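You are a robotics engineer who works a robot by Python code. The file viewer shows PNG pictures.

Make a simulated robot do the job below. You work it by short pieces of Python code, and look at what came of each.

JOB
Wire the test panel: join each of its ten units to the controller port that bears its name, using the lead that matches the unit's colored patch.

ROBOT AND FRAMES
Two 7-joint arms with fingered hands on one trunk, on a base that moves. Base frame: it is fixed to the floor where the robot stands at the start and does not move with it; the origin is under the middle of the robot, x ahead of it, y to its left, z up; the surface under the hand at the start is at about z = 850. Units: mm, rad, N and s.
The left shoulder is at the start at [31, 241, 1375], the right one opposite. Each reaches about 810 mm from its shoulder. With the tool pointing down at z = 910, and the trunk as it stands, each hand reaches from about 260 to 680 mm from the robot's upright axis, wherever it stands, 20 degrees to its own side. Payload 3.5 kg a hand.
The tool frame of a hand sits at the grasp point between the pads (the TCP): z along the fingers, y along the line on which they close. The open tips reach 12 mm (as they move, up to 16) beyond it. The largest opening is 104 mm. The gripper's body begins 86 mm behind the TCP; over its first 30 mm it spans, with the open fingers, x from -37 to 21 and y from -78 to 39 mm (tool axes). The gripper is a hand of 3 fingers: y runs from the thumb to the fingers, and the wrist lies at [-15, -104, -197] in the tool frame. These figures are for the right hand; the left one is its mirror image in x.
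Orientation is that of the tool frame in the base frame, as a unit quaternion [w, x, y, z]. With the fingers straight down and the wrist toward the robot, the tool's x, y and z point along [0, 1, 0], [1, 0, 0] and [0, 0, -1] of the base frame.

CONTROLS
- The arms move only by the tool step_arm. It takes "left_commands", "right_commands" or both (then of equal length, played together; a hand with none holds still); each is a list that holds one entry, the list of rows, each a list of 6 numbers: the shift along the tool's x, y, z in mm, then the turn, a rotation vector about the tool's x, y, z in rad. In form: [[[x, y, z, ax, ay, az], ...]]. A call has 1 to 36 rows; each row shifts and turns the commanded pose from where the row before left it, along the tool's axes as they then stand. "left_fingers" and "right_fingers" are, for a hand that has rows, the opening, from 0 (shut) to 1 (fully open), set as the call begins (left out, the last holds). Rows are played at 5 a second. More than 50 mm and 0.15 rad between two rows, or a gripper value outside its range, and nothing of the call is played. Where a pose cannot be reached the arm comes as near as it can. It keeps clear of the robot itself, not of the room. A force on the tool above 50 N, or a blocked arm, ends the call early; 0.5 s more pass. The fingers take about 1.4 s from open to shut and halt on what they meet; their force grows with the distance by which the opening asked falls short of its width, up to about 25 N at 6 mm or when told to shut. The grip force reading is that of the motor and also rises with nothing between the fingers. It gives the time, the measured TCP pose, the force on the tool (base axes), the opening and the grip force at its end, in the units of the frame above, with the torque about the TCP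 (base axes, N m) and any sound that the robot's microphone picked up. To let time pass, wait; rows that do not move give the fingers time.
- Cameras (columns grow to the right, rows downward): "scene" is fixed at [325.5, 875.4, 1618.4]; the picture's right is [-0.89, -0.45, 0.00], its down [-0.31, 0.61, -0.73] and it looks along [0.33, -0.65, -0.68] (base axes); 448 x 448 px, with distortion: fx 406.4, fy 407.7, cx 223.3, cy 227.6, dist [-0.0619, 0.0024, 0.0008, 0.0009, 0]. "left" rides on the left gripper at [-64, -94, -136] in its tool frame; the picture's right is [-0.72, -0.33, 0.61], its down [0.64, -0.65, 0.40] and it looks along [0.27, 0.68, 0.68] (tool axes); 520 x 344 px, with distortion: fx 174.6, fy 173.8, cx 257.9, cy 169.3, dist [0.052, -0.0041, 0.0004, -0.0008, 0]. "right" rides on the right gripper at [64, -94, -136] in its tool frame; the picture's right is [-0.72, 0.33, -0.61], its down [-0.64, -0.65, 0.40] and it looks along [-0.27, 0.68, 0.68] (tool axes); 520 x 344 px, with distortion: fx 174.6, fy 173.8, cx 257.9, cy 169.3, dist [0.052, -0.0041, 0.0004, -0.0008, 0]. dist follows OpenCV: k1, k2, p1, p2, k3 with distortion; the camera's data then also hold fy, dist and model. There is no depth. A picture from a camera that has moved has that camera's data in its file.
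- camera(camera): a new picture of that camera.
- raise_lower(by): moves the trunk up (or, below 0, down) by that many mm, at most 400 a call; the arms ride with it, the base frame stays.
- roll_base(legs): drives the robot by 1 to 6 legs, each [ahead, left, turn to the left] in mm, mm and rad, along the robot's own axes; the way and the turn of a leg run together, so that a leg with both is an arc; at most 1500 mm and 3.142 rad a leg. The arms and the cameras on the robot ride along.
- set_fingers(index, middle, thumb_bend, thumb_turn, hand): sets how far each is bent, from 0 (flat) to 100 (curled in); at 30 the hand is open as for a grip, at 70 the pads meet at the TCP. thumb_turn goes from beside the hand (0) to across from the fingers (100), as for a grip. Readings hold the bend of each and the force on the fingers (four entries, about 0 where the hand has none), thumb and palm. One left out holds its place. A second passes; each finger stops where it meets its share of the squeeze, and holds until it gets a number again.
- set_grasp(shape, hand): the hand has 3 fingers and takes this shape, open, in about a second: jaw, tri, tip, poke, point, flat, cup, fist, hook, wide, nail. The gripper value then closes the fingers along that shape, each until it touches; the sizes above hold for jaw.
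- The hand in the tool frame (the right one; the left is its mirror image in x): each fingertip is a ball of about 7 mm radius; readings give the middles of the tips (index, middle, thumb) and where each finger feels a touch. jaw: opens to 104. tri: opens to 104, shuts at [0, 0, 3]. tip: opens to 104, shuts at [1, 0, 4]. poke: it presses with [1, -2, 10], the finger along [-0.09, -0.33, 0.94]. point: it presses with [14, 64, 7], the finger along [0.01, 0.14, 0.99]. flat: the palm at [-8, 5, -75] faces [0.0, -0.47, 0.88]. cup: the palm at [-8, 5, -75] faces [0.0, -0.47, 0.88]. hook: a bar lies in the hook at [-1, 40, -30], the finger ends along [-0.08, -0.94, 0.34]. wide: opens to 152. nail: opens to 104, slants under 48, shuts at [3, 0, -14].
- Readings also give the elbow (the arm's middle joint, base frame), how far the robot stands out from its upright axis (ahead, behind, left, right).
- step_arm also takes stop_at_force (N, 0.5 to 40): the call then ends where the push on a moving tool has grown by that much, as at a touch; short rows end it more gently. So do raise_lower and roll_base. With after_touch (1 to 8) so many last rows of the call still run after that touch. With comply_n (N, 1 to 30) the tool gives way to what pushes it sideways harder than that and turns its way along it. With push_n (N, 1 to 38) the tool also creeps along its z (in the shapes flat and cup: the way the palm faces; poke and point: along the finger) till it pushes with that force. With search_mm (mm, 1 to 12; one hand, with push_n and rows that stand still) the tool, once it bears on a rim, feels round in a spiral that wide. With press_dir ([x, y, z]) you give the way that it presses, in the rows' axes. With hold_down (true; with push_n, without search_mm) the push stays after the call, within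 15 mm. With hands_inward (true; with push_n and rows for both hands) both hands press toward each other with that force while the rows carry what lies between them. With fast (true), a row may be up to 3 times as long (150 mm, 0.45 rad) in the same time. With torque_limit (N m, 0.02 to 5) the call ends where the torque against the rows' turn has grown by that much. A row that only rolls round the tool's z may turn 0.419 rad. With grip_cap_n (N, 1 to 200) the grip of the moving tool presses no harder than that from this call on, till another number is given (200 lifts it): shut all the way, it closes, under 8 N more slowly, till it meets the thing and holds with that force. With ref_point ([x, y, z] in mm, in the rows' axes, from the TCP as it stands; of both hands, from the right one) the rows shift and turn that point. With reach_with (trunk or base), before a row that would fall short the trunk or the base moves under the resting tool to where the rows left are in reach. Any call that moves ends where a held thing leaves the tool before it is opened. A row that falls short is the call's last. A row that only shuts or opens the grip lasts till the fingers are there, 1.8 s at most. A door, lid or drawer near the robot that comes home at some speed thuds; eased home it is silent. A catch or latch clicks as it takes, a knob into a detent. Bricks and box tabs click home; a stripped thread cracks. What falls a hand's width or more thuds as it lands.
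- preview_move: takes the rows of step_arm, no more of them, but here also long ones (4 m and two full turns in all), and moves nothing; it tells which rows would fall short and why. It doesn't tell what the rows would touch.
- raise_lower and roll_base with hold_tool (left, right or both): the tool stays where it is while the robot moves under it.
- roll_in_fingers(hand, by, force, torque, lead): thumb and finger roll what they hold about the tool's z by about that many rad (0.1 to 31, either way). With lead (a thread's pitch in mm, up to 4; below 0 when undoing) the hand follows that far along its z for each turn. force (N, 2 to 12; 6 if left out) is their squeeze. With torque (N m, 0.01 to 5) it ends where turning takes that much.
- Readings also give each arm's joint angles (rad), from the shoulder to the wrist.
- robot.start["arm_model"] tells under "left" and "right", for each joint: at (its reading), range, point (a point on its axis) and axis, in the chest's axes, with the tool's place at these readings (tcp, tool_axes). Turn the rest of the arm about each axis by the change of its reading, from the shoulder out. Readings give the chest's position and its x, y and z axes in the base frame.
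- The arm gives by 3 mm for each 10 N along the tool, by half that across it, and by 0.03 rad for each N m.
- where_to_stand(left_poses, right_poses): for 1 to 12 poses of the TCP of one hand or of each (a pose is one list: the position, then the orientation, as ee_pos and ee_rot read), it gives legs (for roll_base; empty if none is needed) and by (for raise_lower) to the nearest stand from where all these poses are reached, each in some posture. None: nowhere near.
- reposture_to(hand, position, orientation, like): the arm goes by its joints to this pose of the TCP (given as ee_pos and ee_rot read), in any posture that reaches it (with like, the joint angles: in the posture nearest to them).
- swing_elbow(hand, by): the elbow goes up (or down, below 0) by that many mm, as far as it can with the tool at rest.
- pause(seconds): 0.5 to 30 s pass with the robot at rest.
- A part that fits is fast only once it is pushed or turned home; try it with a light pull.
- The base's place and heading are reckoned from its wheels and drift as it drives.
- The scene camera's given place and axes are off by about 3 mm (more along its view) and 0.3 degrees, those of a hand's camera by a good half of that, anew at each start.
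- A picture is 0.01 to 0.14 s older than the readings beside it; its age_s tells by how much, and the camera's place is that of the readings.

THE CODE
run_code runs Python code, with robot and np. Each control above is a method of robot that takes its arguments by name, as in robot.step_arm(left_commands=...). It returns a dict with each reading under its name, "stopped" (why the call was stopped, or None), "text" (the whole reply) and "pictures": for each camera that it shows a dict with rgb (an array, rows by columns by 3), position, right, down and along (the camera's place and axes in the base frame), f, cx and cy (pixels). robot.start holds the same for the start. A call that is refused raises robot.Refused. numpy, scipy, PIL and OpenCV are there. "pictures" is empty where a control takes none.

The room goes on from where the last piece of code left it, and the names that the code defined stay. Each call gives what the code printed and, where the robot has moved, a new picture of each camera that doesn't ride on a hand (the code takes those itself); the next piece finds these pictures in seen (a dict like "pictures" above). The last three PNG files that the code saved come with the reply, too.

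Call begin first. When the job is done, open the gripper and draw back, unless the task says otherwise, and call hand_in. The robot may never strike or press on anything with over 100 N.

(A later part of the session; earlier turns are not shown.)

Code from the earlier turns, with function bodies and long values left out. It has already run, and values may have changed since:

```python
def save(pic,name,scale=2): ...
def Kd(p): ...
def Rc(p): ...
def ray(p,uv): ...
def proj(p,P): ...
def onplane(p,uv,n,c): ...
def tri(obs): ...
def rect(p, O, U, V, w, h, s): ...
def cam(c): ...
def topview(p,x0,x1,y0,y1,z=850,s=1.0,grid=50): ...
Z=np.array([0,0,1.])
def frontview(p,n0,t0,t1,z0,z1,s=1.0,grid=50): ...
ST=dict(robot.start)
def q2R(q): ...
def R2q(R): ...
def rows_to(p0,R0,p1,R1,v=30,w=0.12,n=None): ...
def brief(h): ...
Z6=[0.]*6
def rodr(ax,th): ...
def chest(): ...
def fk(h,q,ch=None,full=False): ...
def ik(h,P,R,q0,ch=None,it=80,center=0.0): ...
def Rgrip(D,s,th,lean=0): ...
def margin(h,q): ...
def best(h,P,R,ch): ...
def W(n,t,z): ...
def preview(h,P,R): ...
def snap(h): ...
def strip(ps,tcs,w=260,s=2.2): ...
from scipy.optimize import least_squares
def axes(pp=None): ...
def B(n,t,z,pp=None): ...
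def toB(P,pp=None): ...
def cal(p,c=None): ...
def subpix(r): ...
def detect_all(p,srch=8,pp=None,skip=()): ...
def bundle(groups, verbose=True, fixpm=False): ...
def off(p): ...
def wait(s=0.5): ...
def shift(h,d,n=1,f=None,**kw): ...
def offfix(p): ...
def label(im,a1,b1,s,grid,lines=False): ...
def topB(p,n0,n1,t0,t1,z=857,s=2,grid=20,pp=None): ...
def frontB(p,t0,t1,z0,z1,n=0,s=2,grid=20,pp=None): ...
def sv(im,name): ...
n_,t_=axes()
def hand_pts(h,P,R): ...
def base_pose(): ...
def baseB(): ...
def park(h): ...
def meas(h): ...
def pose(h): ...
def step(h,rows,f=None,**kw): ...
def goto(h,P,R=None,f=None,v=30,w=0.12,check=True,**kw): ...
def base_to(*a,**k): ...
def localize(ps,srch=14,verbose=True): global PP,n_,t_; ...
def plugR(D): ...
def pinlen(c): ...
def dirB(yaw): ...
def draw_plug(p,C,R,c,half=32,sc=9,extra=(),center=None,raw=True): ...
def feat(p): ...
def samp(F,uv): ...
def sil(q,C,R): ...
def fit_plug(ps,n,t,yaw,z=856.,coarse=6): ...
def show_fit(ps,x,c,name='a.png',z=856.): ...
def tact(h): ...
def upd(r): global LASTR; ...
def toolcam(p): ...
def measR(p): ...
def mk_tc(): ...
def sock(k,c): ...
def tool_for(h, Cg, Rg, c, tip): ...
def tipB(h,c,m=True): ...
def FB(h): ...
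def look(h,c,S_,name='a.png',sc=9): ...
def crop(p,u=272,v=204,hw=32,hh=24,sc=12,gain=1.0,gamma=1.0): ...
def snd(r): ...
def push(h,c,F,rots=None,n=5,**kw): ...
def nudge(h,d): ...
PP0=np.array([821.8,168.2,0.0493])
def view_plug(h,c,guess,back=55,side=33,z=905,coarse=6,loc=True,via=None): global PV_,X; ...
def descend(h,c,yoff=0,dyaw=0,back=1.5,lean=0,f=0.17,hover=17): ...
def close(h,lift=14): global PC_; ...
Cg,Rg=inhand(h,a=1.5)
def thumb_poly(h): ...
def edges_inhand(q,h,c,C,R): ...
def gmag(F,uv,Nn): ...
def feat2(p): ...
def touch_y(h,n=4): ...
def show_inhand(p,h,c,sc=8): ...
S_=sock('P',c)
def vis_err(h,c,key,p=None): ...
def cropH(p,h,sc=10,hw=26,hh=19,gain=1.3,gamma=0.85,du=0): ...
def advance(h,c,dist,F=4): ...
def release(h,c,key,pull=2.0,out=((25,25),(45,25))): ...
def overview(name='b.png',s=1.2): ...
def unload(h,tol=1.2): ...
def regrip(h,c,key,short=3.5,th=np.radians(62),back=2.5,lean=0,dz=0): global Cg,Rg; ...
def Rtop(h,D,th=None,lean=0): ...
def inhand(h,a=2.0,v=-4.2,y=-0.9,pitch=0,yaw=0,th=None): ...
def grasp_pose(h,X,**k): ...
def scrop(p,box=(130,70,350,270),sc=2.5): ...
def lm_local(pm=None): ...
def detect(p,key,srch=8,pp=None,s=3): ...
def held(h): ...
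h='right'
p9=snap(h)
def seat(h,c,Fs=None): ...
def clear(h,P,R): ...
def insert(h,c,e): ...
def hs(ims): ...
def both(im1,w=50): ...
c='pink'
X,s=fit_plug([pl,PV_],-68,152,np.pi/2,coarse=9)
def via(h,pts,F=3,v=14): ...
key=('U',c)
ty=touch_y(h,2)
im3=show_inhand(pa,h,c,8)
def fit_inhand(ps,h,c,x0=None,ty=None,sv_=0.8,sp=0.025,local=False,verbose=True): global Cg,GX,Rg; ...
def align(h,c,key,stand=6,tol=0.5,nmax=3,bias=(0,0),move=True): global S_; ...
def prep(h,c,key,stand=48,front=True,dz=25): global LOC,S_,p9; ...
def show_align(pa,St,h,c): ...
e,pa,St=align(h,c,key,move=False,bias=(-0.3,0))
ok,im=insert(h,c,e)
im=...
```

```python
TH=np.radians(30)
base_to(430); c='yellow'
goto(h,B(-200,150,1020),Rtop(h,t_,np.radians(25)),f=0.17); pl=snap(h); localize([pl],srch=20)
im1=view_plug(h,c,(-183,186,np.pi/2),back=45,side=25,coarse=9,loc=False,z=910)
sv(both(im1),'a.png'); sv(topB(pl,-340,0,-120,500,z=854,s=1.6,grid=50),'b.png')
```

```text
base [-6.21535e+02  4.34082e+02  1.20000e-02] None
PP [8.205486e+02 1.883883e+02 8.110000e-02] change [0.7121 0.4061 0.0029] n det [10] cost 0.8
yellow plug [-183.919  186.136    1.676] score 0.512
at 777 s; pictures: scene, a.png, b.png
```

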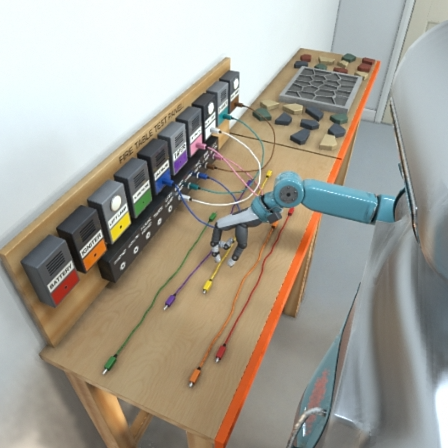

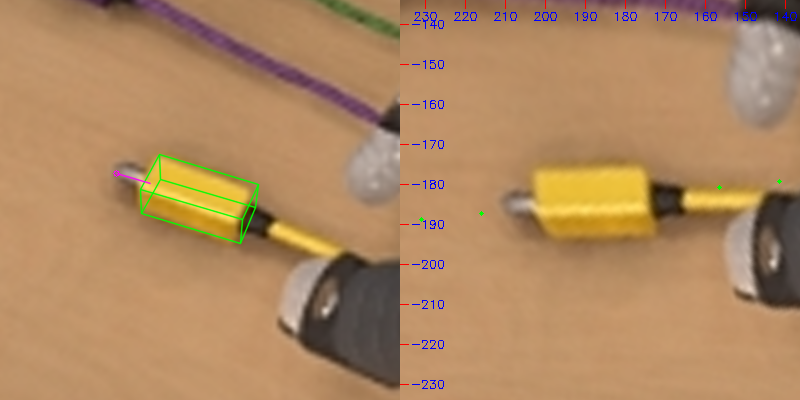

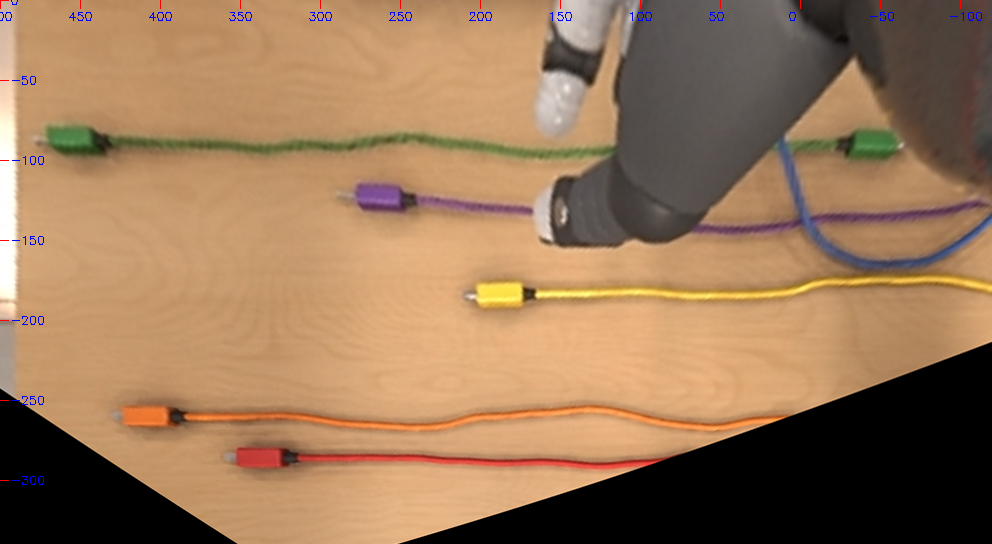

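```python
X[2]=1.585
im1=descend(h,c,back=0); im2=close(h,lift=8); assert held(h)
R=pose(h)[1]; z0=pose(h)[0][2]
ok=via(h,[(B(-225,270,z0+4),None),(B(-232,370,z0+4),None),(B(-222,452,z0),None)],v=10)
if ok:
    shift(h,-Z*13,n=9,stop_at_force=2.5); step(h,[Z6]*4,f=0.22); shift(h,Z*40,n=4)
    goto(h,B(-150,150,1030),Rtop(h,t_,np.radians(10)),f=0.17); pl=snap(h)
    sv(topB(pl,-340,0,-120,500,z=854,s=1.6,grid=50),'b.png')
```

```text
down at [-183.4  183.7  861.5] aim [-183.5  184.3  862. ] True
 tips [0.8, 14.5, 3.8] [0.0, -17.5, 3.4] ff [0.5, 0.0, 0.0, 0.0, 0.4, 0.0] touch [[-5.5, 15.7, 11.2], None, [-6.1, -17.8, 11.5]]
open 7.5
 tips [1.1, 8.5, 4.7] [0.8, -12.7, 3.4] ff [9.9, 0.1, 0.0, 0.1, 10.1, 0.0] touch [[0.7, 5.0, 3.8], None, [0.4, -6.6, 3.6]]
 tips [1.1, 8.5, 4.7] [0.8, -12.7, 3.4] ff [10.5, 0.0, 0.1, 0.0, 10.4, 0.0] touch [[0.3, 5.1, 4.6], None, [1.0, -7.0, 2.7]]
open 7.6 F [-0.3 -0.1 -0.3]
at 806 s; pictures: scene, b.png
```

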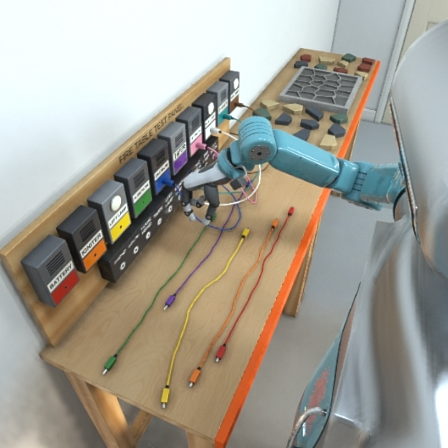

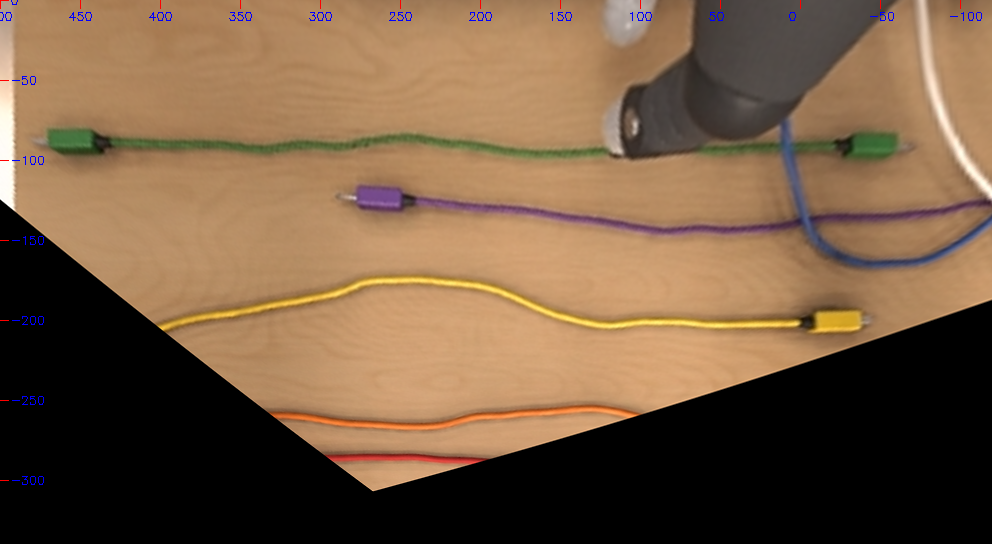

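```python
TH=np.radians(55); c='purple'
base_to(500)
goto(h,B(-160,260,990),Rtop(h,t_,np.radians(40))); pl=snap(h); localize([pl],srch=20)
im1=view_plug(h,c,(-123,263,1.5),back=50,side=35,coarse=9,loc=False,z=910)
sv(both(im1),'a.png')
def ikpath(h,pts):
    q=np.array(ST[h+'_joint angles'])
    for P,R in pts:
        q,ep,er,p=ik(h,P,R,q,it=60,center=0.1); print(np.round(toB(P)),round(ep,1),round(er,3),'margin',np.round(margin(h,q).min(),2),margin(h,q).argmin()+1,'elbow',np.round(toB(p[3])))
def Rh(th,yaw=np.pi/2): return Rtop(h,dirB(yaw),np.radians(th))
ikpath(h,[(B(-130,470,885),Rh(55)),(B(-135,540,1000),Rh(55)),(B(-150,520,1200),Rh(75)),(B(-150,490,1300),Rh(90)),(B(-150,425,1385),Rh(100)),(B(-140,330,1250),Rh(85)),(B(-130,240,1130),Rh(70)),(B(-110,160,1020),Rh(55,0.9))])
```

```text
base [-6.10978e+02  4.94823e+02  6.00000e-03] None
PP [8.211221e+02 1.881603e+02 7.880000e-02] change [ 0.5735 -0.228  -0.0023] n det [6] cost 0.4
purple plug [-126.211  262.262    1.498] score 0.482
[-130.  470.  885.] 0.0 0.0 margin 0.64 2 elbow [-495.  197.  987.]
[-135.  540. 1000.] 0.0 0.0 margin 0.56 2 elbow [-454.  223.  996.]
[-150.  520. 1200.] 0.0 0.0 margin 0.34 4 elbow [-397.  201. 1031.]
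[-150.  490. 1300.] 0.0 0.0 margin 0.31 4 elbow [-372.  187. 1054.]
[-150.  425. 1385.] 0.0 0.0 margin 0.33 4 elbow [-353.  156. 1086.]
[-140.  330. 1250.] 0.0 0.0 margin 0.44 4 elbow [-445.   75. 1065.]
[-130.  240. 1130.] 0.0 0.0 margin 0.7 4 elbow [-489.   51. 1066.]
[-110.  160. 1020.] 0.0 0.0 margin 0.47 4 elbow [-563.   72. 1035.]
at 810 s; pictures: scene, a.png
```

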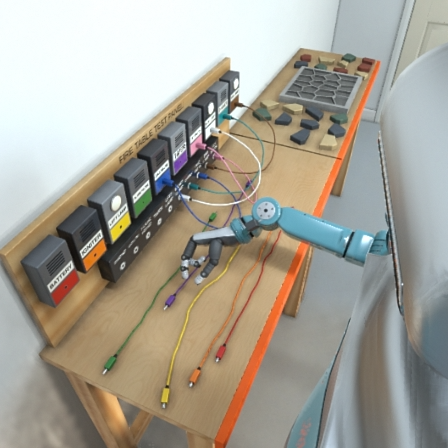

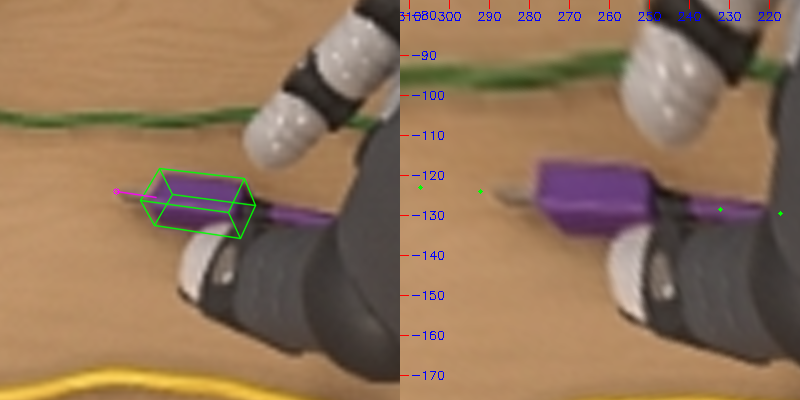

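```python
X[2]=1.52
im1=descend(h,c,back=2.5); im2=close(h); assert held(h)
ok=via(h,[(B(-135,350,888),Rh(55)),(B(-140,470,890),None),(B(-140,540,1000),None)],v=12)
s1=snap('scene')
if ok: ok=via(h,[(B(-145,520,1200),Rh(75)),(B(-145,490,1300),Rh(90))],v=12)
s2=snap('scene')
if ok:
    goto(h,B(-145,440,1345),Rh(95),v=8); goto(h,B(-145,425,1390),Rh(100),v=6); wait(3)
print(ok,held(h))
sv(hs([scrop(s,box=(0,100,300,448),sc=1.5) for s in(s1,s2)]),'a.png')
```

```text
down at [-126.5  258.2  861.2] aim [-126.1  256.7  860.9] True
 tips [-0.3, 15.1, 2.8] [1.1, -17.7, 3.2] ff [0.0, 0.1, 0.1, 0.0, 0.7, 0.0] touch [None, None, [-5.3, -18.0, 11.9]]
open 9.0
 tips [2.0, 11.0, 4.3] [1.1, -11.6, 2.6] ff [10.0, 0.1, 0.0, 0.0, 10.1, 0.1] touch [[1.4, 5.2, 3.2], None, [0.8, -4.6, 3.7]]
 tips [2.0, 11.0, 4.3] [1.1, -11.6, 2.6] ff [10.1, 0.0, 0.0, 0.0, 10.1, 0.1] touch [[0.6, 5.7, 3.5], None, [1.5, -6.4, 3.0]]
open 8.9 F [-0.1  0.3 -0.1]
True True
at 855 s; pictures: scene, a.png
```

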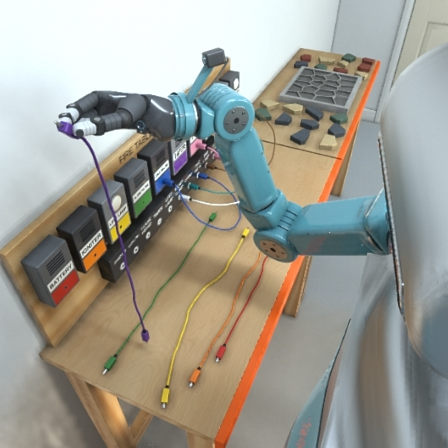

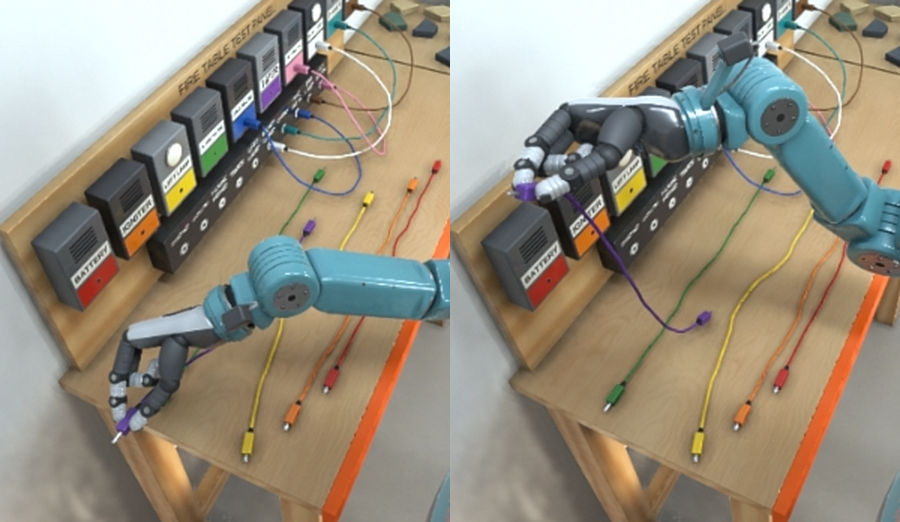

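```python
s=snap('scene'); n0_,t0_=axes(PP0)
print(toB(onplane(s,np.array([146,337.]),n0_,B(-145,0,0,PP0)@n0_),PP0))
goto(h,B(-145,445,1385),Rh(100),v=5); wait(1.5)
goto(h,B(-145,435,1355),Rh(100),v=5); s1=snap('scene')
goto(h,B(-145,395,1315),Rh(95),v=8); s2=snap('scene')
goto(h,B(-142,335,1250),Rh(85),v=10); s3=snap('scene')
sv(hs([scrop(s,box=(40,200,240,420),sc=2) for s in(s1,s2,s3)]),'a.png')
```

```text
[-145.          393.08614407  913.12164323]
at 864 s; pictures: scene, a.png
```

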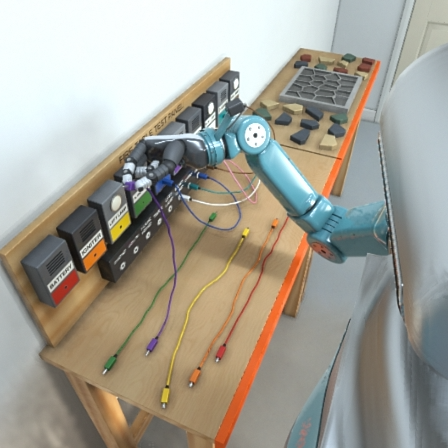

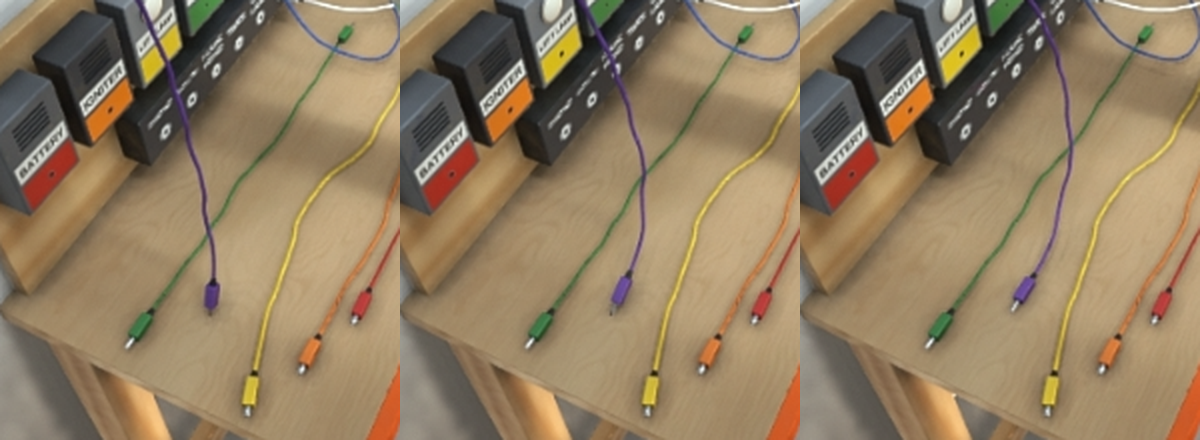

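```python
def prep(h,c,key,stand=48,front=True,dz=25,tf=0):
    global S_,p9,LOC
    L=toB(sock(*key)); sg=1 if h=='right' else -1; LOC=[]
    if front:
        goto(h,B(-stand-42,L[1]+tf*1.3,L[2]+dz+20),Rtop(h,dirB(sg*0.85))); wait(); LOC.append(snap(h)); localize(LOC,srch=16)
    if tf: goto(h,B(-stand-27,L[1]+tf,L[2]+10),Rtop(h,n_)); wait(); LOC.append(snap(h))
    goto(h,B(-stand-27,L[1],L[2]+7),Rtop(h,n_),v=12,stop_at_force=4); ty=touch_y(h); p9=snap(h); LOC.append(p9); localize(LOC); print('touch',np.round(ty,1))
    fit_inhand(LOC,h,c,ty=ty); S_=sock(*key)
    return show_inhand(p9,h,c,8)
goto(h,B(-135,250,1130),Rh(70),v=15)
goto(h,B(-130,220,1040),Rh(55,1.0),v=15)
base_to(450)
key=('P',c); im3=prep(h,c,key,tf=60)
e,pa,St=align(h,c,key,stand=8,bias=(-0.3,0))
sv(hs([im3[:,384:],show_align(pa,St,h,c)]),'a.png'); save(pa,'b.png',1.3)
```

```text
base [-6.27219e+02  4.56725e+02  8.00000e-03] None
PP [8.202025e+02 1.896199e+02 7.900000e-02] change [-9.1960e-01  1.4596e+00  2.0000e-04] n det [16] cost 2.9
PP [8.209044e+02 1.899667e+02 7.940000e-02] change [7.019e-01 3.468e-01 4.000e-04] n det [16, 15, 12] cost 8.5
touch [ 0.7 -0.9  3.1]
inhand a,v,y [-0.1 -4.7 -0.9] pitch,yaw deg [ 1.1 -0.5] pts [47, 47, 47]
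 err [ 7.24 -1.07 -1.28] yaw 0.5
 err [7.67 0.39 0.28] yaw 0.1
at 883 s; pictures: scene, a.png, b.png
```

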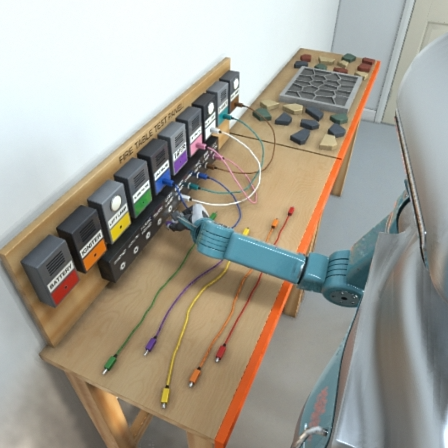

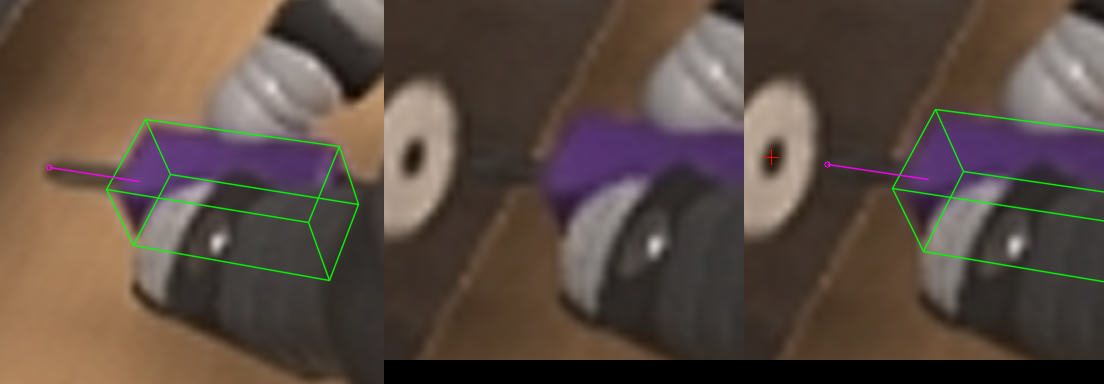

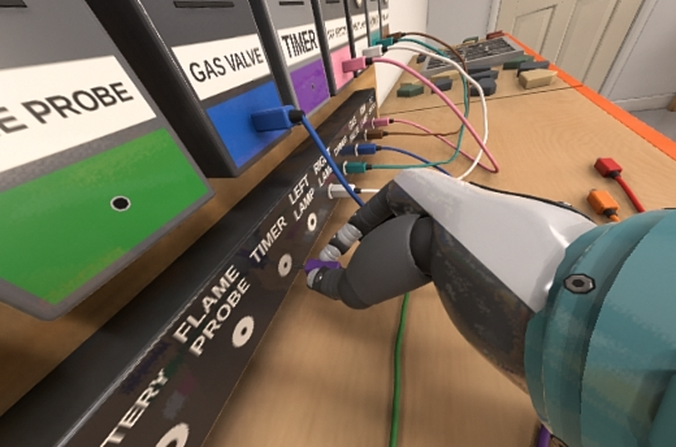

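```python
ok,im=insert(h,c,e)
if ok:
    im=release(h,c,key,out=((25,20),(35,20))); shift(h,t_*70+Z*40,n=5,stop_at_force=4); goto(h,B(-170,280,1020),Rh(35)); pl=snap(h); localize([pl]); sv(topB(pl,-340,0,-120,500,z=854,s=1.4,grid=50),'b.png')
sv(im,'a.png')
```

```text
advance: tip [ 3.6  0.9 -1.4] F [-0.4 -1.1  0.2] ff 12.5 True []
depth 3.9
push 9 [ 8.6 -0.  -0.8] [-4.  -1.   0.6] 24.2 [] None
push 14 [12.3  0.1 -0.9] [-10.7  -0.1   2.1] 24.9 [] None
push 17 [15.6 -1.  -0.3] [-11.4  -0.3   1.9] 25.2 ['heard: snap'] None
 tips [1.3, 10.0, 4.3] [-2.4, -8.6, 1.5] ff [25.2, 0.0, 0.1, 0.0, 25.7, 0.1] touch [[0.1, 7.0, 4.4], None, [-1.8, -5.5, 1.6]]
push 15 [15.6 -1.  -0.2] [-14.7   0.4   3.1] 25.5 [] None
snapped True
pull [ 3.3 -2.3  0.2] tip [13.4 -0.4 -2. ]
PP [8.210182e+02 1.902153e+02 8.190000e-02] change [0.1138 0.2486 0.0025] n det [4] cost 0.4
at 910 s; pictures: scene, b.png, a.png
```

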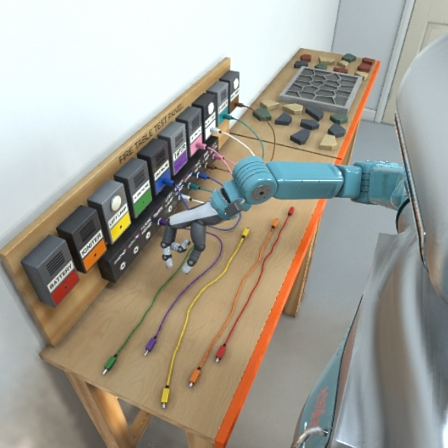

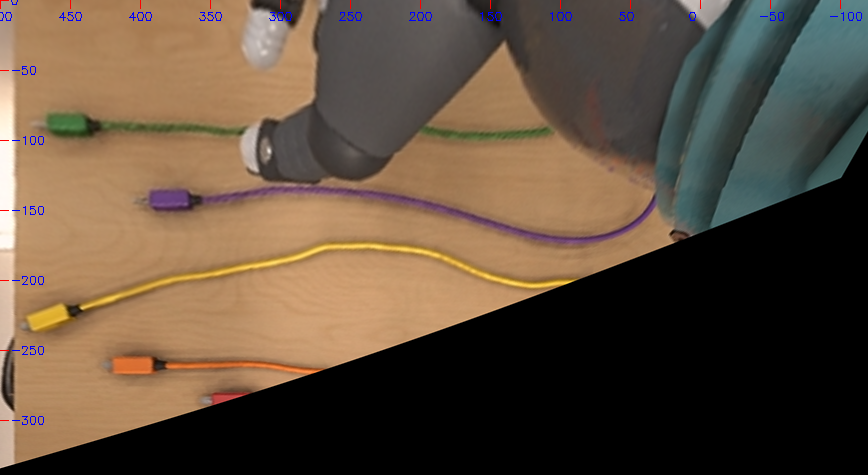

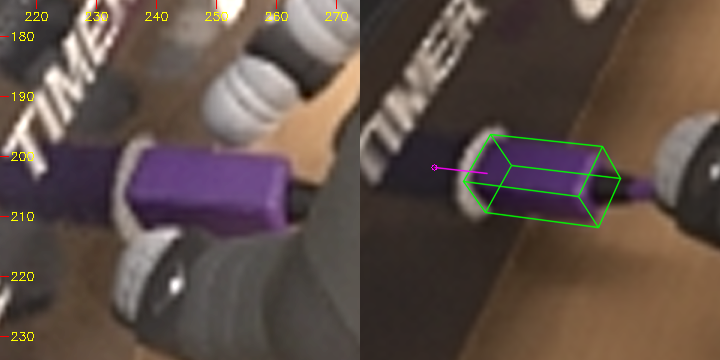

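```python
im1=view_plug(h,c,(-142,378,np.pi/2),via=Z*40,back=62,side=28,coarse=9)
sv(both(im1),'a.png')
```

```text
PP [8.205707e+02 1.888254e+02 7.980000e-02] change [-0.4475 -1.3899 -0.0021] n det [9] cost 0.8
purple plug [-143.371  378.251    1.537] score 0.527
at 912 s; pictures: scene, a.png
```

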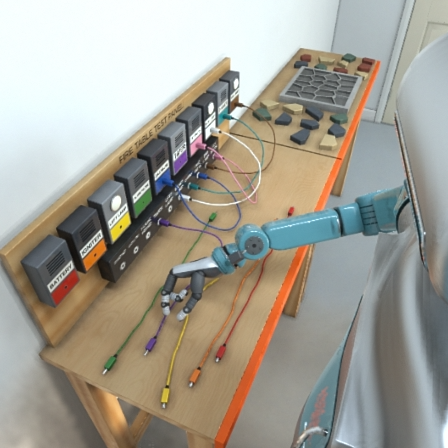

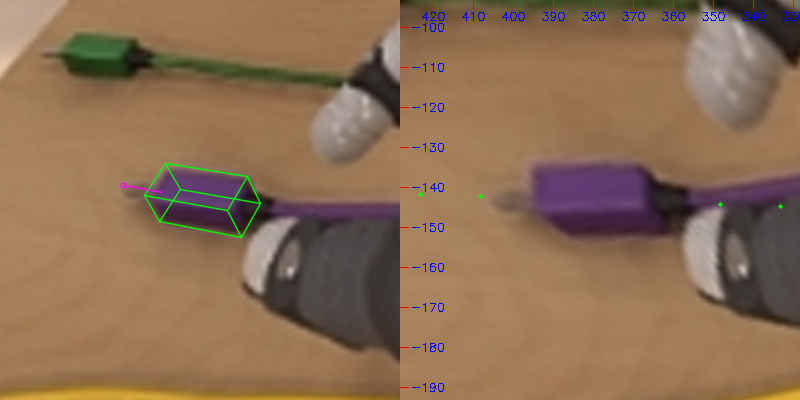

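```python
X[2]=1.58
im1=descend(h,c,back=2.5); im2=close(h); assert held(h)
goto(h,B(-160,340,960),v=20)
goto(h,B(-160,220,1060),Rtop(h,dirB(0.9)),v=20)
goto(h,B(-130,120,1110),Rtop(h,dirB(0.2)),v=20)
base_to(290,stop_at_force=5)
key=('U',c); im3=prep(h,c,key,dz=45)
e,pa,St=align(h,c,key,stand=6,bias=(-0.3,0))
sv(hs([im3[:,384:],show_align(pa,St,h,c)]),'a.png')
```

```text
down at [-143.5  373.1  860.4] aim [-142.9  372.7  860.9] True
 tips [0.7, 15.7, 4.6] [0.8, -17.2, 3.6] ff [0.3, 0.0, 0.0, 0.0, 0.7, 0.0] touch [[-4.7, 16.6, 11.0], None, [-4.7, -17.2, 11.3]]
open 6.3
 tips [0.8, 9.2, 4.1] [0.4, -11.5, 2.9] ff [11.6, 0.0, 0.0, 0.1, 12.2, 0.1] touch [[0.8, 6.1, 3.8], None, [0.1, -5.9, 4.8]]
 tips [0.8, 9.2, 4.1] [0.1, -10.6, 2.5] ff [11.5, 0.0, 0.0, 0.0, 11.5, 0.1] touch [[0.9, 5.7, 3.5], None, [0.9, -5.7, 3.0]]
open 6.3 F [ 0.1  0.4 -0.1]
base [-6.18140e+02  2.87095e+02  8.00000e-03] None
PP [8.222623e+02 1.888298e+02 8.020000e-02] change [1.6916e+00 4.4000e-03 4.0000e-04] n det [9] cost 1.6
PP [8.206812e+02 1.900084e+02 8.010000e-02] change [-1.5811e+00  1.1786e+00 -1.0000e-04] n det [9, 6] cost 4.3
touch [ 1.6 -0.2  3.2]
inhand a,v,y [ 2.5 -5.  -0.5] pitch,yaw deg [ 2.8 -2.7] pts [26, 45]
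 err [ 4.82 -1.81 -1.74] yaw -0.2
 err [5.85 0.43 0.34] yaw -0.4
at 941 s; pictures: scene, a.png
```

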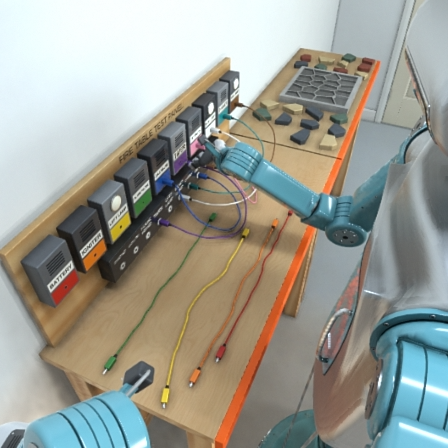

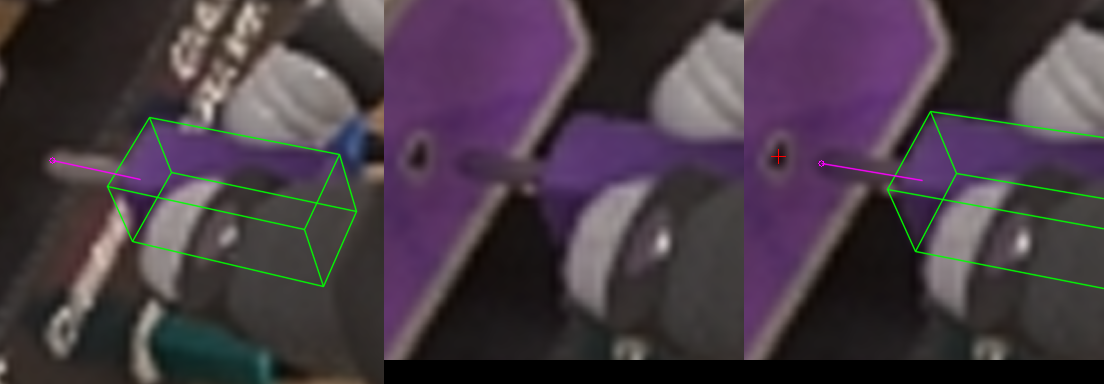

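```python
ok,im=insert(h,c,e)
if ok:
    im=release(h,c,key); goto(h,B(-200,30,1110),Rgrip(t_,1,0)); q1=snap(h); save(q1,'b.png',1.5)
sv(im,'a.png')
```

```text
advance: tip [ 4.2 -0.4 -0.7] F [-0.4 -1.1 -0.3] ff 12.6 True []
depth 4.5
push 9 [ 8.6 -0.6 -0.8] [-3.4 -1.2  0. ] 23.6 [] None
push 14 [ 9.2 -0.7 -0.7] [-11.2  -1.    0.4] 24.9 [] None
push 17 [15.8 -2.  -0.2] [-11.3  -0.6  -0.6] 24.6 ['heard: snap'] None
 tips [0.7, 10.0, 3.8] [-0.4, -11.0, 2.3] ff [24.6, 0.0, 0.0, 0.0, 24.2, 0.0] touch [[0.6, 6.1, 3.1], None, [0.3, -6.3, 2.6]]
push 15 [16.1 -2.  -0.2] [-13.4   0.1  -0.5] 24.7 [] None
snapped True
pull [ 2.8  0.4 -1.2] tip [12.3 -0.2 -3.2]
at 967 s; pictures: scene, b.png, a.png
```

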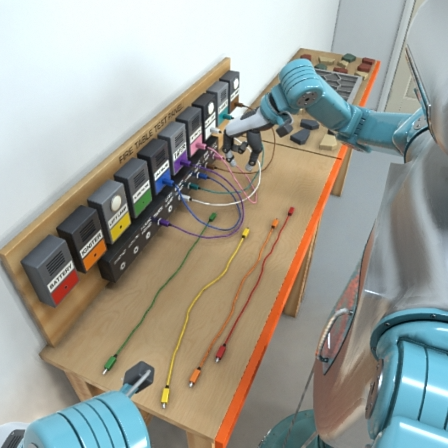

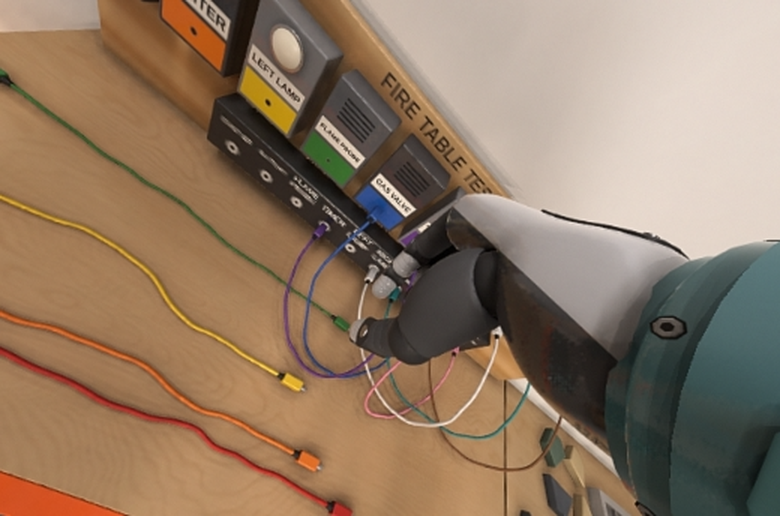

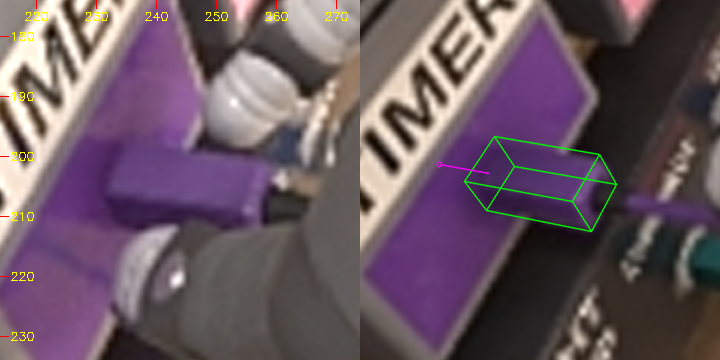

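```python
base_to(520); c='green'
goto(h,B(-150,330,1010),Rh(35),f=0.17); pl=snap(h); localize([pl],srch=20)
im1=view_plug(h,c,(-88,453,np.pi/2),via=Z*40,back=62,side=28,coarse=9)
sv(both(im1),'a.png')
```

```text
base [-6.22148e+02  5.20242e+02  1.00000e-02] None
PP [8.190564e+02 1.884138e+02 7.700000e-02] change [-1.6248 -1.5946 -0.0031] n det [4] cost 0.7
PP [8.193433e+02 1.880932e+02 7.860000e-02] change [ 0.2869 -0.3206  0.0015] n det [5] cost 1.1
green plug [-89.36  450.597   1.525] score 0.46
at 974 s; pictures: scene, a.png
```

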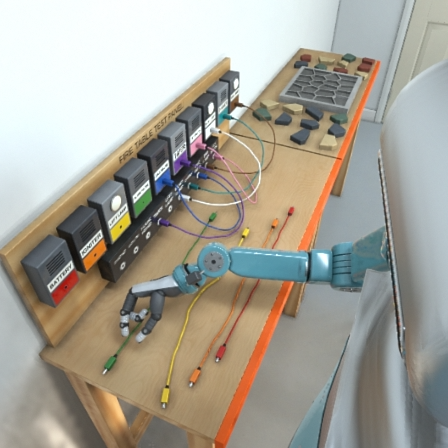

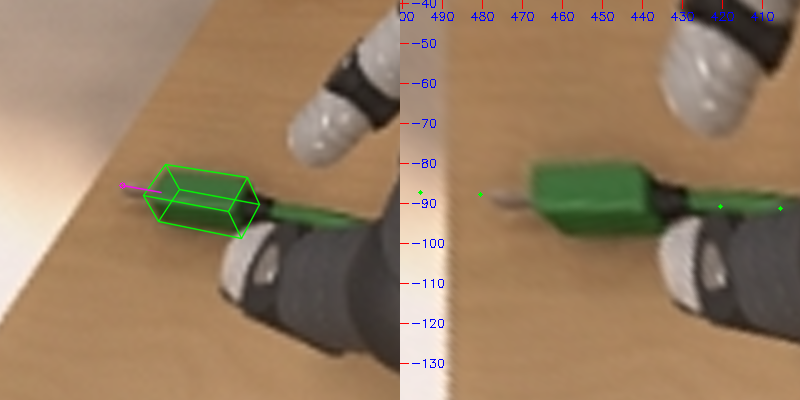

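```python
X[2]=1.56
im1=descend(h,c,back=2.5); im2=close(h); assert held(h)
ok=via(h,[(B(-105,540,895),Rh(55)),(B(-110,570,1040),None),(B(-115,540,1200),Rh(75)),(B(-115,510,1300),Rh(90))],v=12)
assert ok
goto(h,B(-115,490,1345),Rh(95),v=8); goto(h,B(-115,485,1388),Rh(100),v=6); wait(3); s0=snap('scene')
goto(h,B(-115,478,1355),Rh(100),v=5); s1=snap('scene')
goto(h,B(-115,440,1315),Rh(95),v=8)
goto(h,B(-117,380,1250),Rh(85),v=10); s3=snap('scene'); print(held(h))
sv(hs([scrop(s,box=(40,200,240,420),sc=1.7) for s in(s0,s1,s3)]),'a.png')
```

```text
down at [-89.  446.3 860. ] aim [-89.  445.1 860.9] True
 tips [0.0, 15.7, 3.7] [0.3, -17.1, 3.4] ff [0.8, 0.0, 0.0, 0.1, 1.1, 0.0] touch [[-4.4, 16.9, 12.1], None, [-4.9, -19.3, 12.7]]
open 9.5
 tips [0.5, 9.0, 3.8] [1.1, -11.1, 3.4] ff [10.6, 0.0, 0.1, 0.1, 11.0, 0.0] touch [[1.0, 4.8, 4.1], None, [0.9, -7.1, 2.7]]
 tips [0.5, 9.0, 3.8] [0.9, -12.8, 1.6] ff [10.6, 0.0, 0.0, 0.0, 10.6, 0.0] touch [[0.8, 5.1, 4.8], None, [0.8, -7.3, 3.7]]
open 9.6 F [-0.5  0.3 -0.2]
True
at 1018 s; pictures: scene, a.png
```

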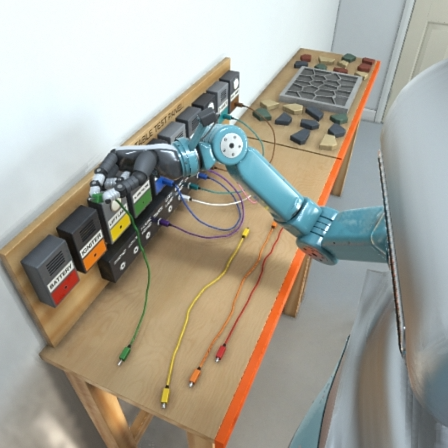

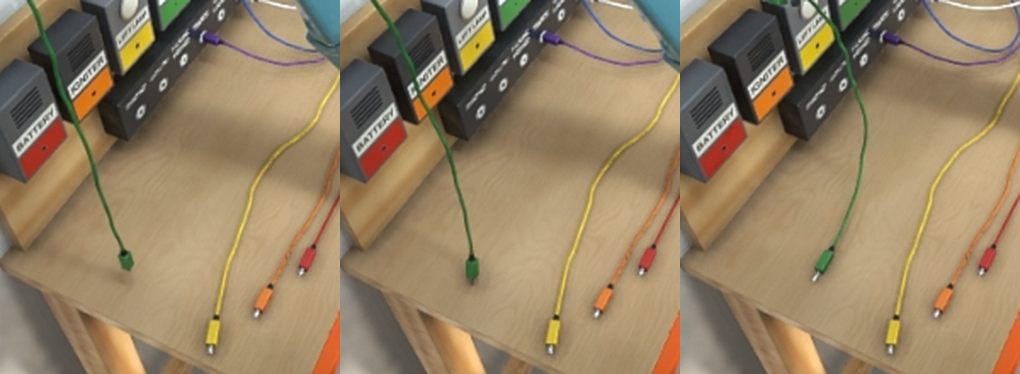

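```python
goto(h,B(-120,290,1130),Rh(70),v=15)
goto(h,B(-125,240,1030),Rh(55,1.0),v=15)
key=('P',c); im3=prep(h,c,key,tf=40)
e,pa,St=align(h,c,key,stand=8,bias=(-0.3,0))
sv(hs([im3[:,384:],show_align(pa,St,h,c)]),'a.png')
```

```text
PP [8.206941e+02 1.893226e+02 8.040000e-02] change [1.3508 1.2294 0.0019] n det [13] cost 2.0
PP [8.202520e+02 1.894272e+02 8.050000e-02] change [-4.421e-01  1.045e-01  1.000e-04] n det [13, 14, 12] cost 6.3
touch [ 2.1 -0.8  3.4]
inhand a,v,y [ 0.9 -4.6 -0.9] pitch,yaw deg [0.6 1.2] pts [46, 43, 46]
 err [ 7.74  1.18 -0.47] yaw 0.8
 err [ 7.28  0.43 -0.85] yaw -0.5
 err [ 7.54 -2.62 -0.81] yaw 5.2
 err [8.28 2.26 1.22] yaw 0.1
at 1039 s; pictures: scene, a.png
```

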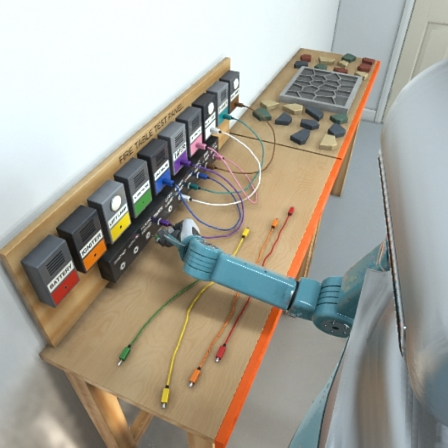

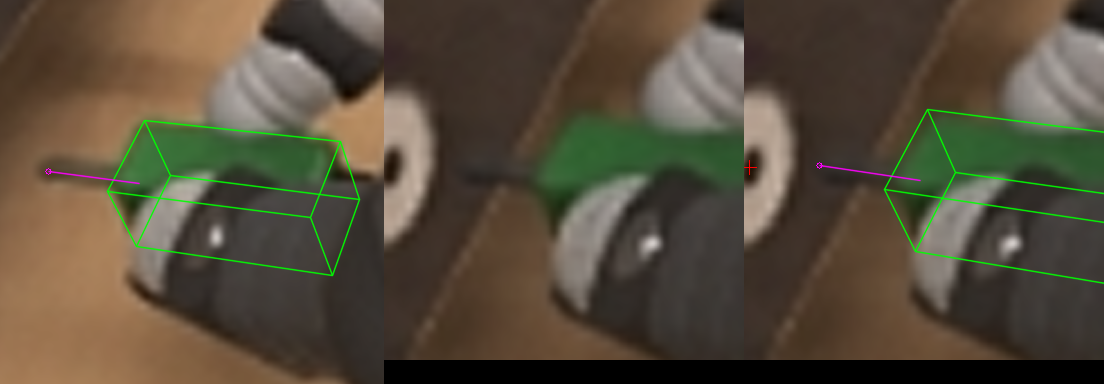

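```python
def align(h,c,key,stand=6,tol=0.5,nmax=3,bias=(0,0),move=True,refit=None):
    global S_
    S_=sock(*key); g0=GX.copy()
    if refit is None: refit=key[0]=='U'
    if move: P,R=tool_for(h,Cg,Rg,c,S_-n_*stand); goto(h,P,R,v=12,stop_at_force=4)
    for i in range(nmax+1):
        wait(); p=snap(h)
        if refit: fit_inhand([p],h,c,x0=g0,local=True,verbose=False)
        e,p,St=vis_err(h,c,key,p); print(' err',np.round(e,2),'yaw',np.round(np.degrees(GX[4]),1))
        e=e+[0,*bias]
        if np.hypot(e[1],e[2])<tol or i==nmax: break
        shift(h,(t_*e[1]+Z*e[2])*0.85)
    return e,p,St
fit_inhand(LOC,h,c,ty=np.array([0,-0.8,0]))
e,pa,St=align(h,c,key,move=False,bias=(-0.3,0))
sv(show_align(pa,St,h,c),'a.png')
ok,im=insert(h,c,e)
if ok:
    im=release(h,c,key,out=((25,20),(35,20))); shift(h,t_*70+Z*40,n=5,stop_at_force=4); goto(h,B(-160,320,1010),Rh(35)); pl=snap(h); localize([pl]); sv(topB(pl,-340,0,-20,500,z=854,s=1.2,grid=50),'b.png')
sv(im,'c.png')
```

```text
inhand a,v,y [ 0.9 -4.6 -0.9] pitch,yaw deg [0.6 1.2] pts [46, 43, 46]
 err [8.04 2.08 1.06] yaw 1.2
 err [ 7.64  0.65 -0.13] yaw 1.2
advance: tip [ 4.7 -0.2 -0.6] F [-1.7 -1.3  0.1] ff 24.4 False []
depth 5.0
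push 9 [ 9.4 -2.3 -0.1] [-3.5 -1.2  0.1] 24.6 [] None
push 14 [15.4 -1.  -1. ] [-9.  -0.7  0.6] 25.7 ['heard: snap'] None
 tips [1.0, 9.3, 4.0] [-0.2, -11.1, 1.4] ff [25.7, 0.0, 0.1, 0.0, 24.8, 0.1] touch [[0.7, 5.0, 3.3], None, [0.3, -7.4, 1.2]]
push 15 [16.2 -1.4 -0.1] [-12.3  -0.    0.4] 25.5 [] None
snapped True
pull [ 3.2  0.3 -1.6] tip [14.6 -1.5 -1.6]
PP [8.207973e+02 1.875984e+02 8.290000e-02] change [ 0.5453 -1.8288  0.0024] n det [4] cost 0.3
at 1068 s; pictures: scene, a.png, b.png, c.png
```

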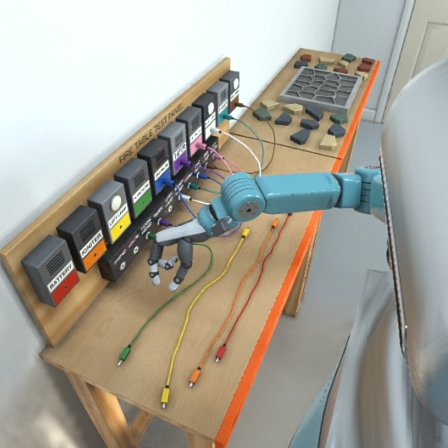

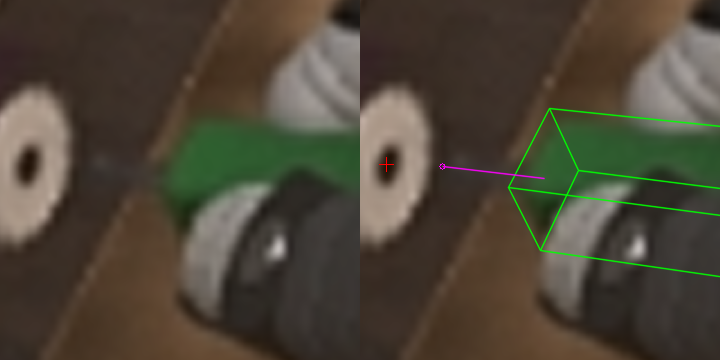

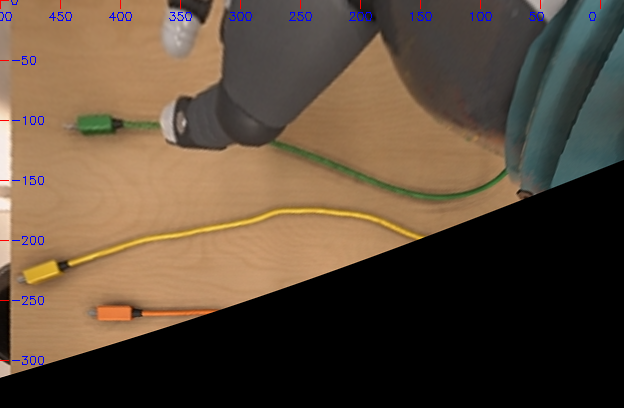

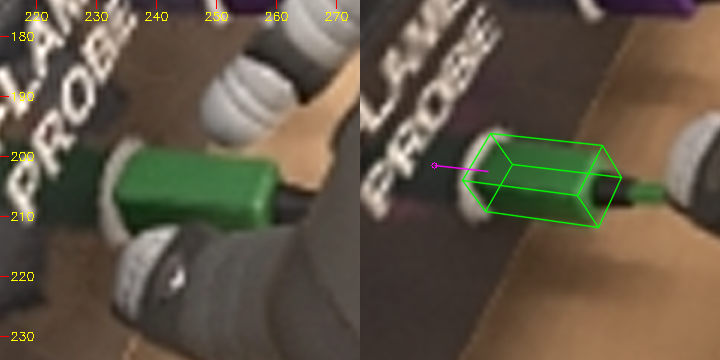

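```python
im1=view_plug(h,c,(-103,421,np.pi/2),via=Z*40,back=62,side=28,coarse=9)
sv(both(im1),'a.png')
```

```text
PP [8.202059e+02 1.879127e+02 8.180000e-02] change [-0.5915  0.3143 -0.0011] n det [6] cost 1.2
green plug [-104.514  420.357    1.6  ] score 0.466
at 1070 s; pictures: scene, a.png
```

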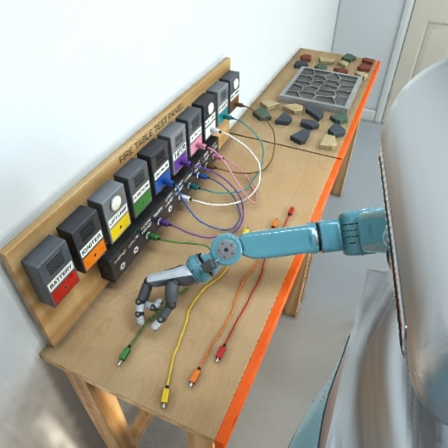

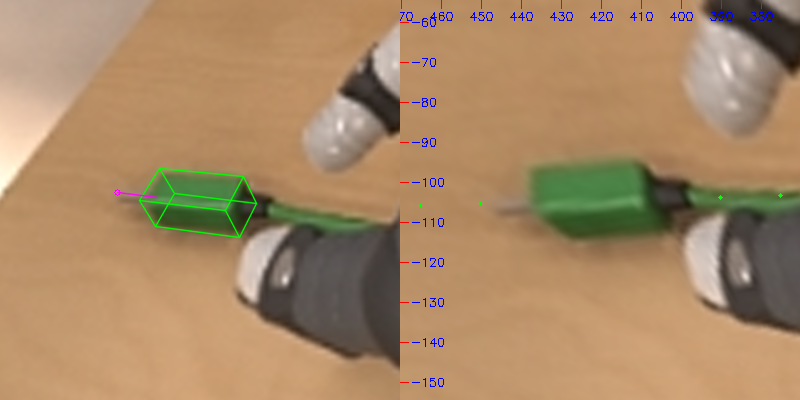

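```python
X[2]=1.63
im1=descend(h,c,back=2.5); im2=close(h); assert held(h)
goto(h,B(-130,370,960),v=20)
goto(h,B(-140,240,1060),Rtop(h,dirB(0.9)),v=20)
base_to(480)
key=('U',c); im3=prep(h,c,key,dz=35)
e,pa,St=align(h,c,key,stand=6,bias=(-0.3,0))
sv(hs([im3[:,384:],show_align(pa,St,h,c)]),'a.png')
```

```text
down at [-103.4  414.4  860.9] aim [-103.8  414.9  860.9] True
 tips [0.2, 15.3, 4.3] [0.5, -17.6, 3.8] ff [0.1, 0.0, 0.0, 0.0, 1.3, 0.0] touch [None, None, [-4.7, -18.0, 12.0]]
open 9.0
 tips [0.6, 11.4, 4.7] [1.3, -11.0, 3.1] ff [9.8, 0.2, 0.0, 0.0, 9.8, 0.1] touch [[0.5, 5.9, 4.2], None, [1.0, -6.6, 3.2]]
 tips [0.6, 11.4, 4.7] [0.8, -11.4, 2.5] ff [9.7, 0.0, 0.1, 0.0, 9.7, 0.0] touch [[0.7, 5.9, 3.6], None, [1.0, -6.6, 2.9]]
open 9.0 F [-0.2 -0.9 -0.1]
base [-6.20417e+02  4.74460e+02  1.30000e-02] None
PP [8.207168e+02 1.896864e+02 8.020000e-02] change [ 5.1090e-01  1.7737e+00 -1.6000e-03] n det [10] cost 0.9
PP [8.209722e+02 1.902927e+02 8.130000e-02] change [0.2554 0.6062 0.0012] n det [10, 8] cost 1.8
touch [1.  0.2 3.6]
inhand a,v,y [ 1.8 -4.6  0. ] pitch,yaw deg [ 2.5 -2.3] pts [43, 47]
 err [ 5.09 -0.16 -0.36] yaw -3.0
 err [5.93 0.07 0.88] yaw -3.9
socket not detected
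 err [ 5.96  0.26 -0.9 ] yaw -2.4
 err [ 4.94 -1.27  0.06] yaw -2.4
at 1094 s; pictures: scene, a.png
```

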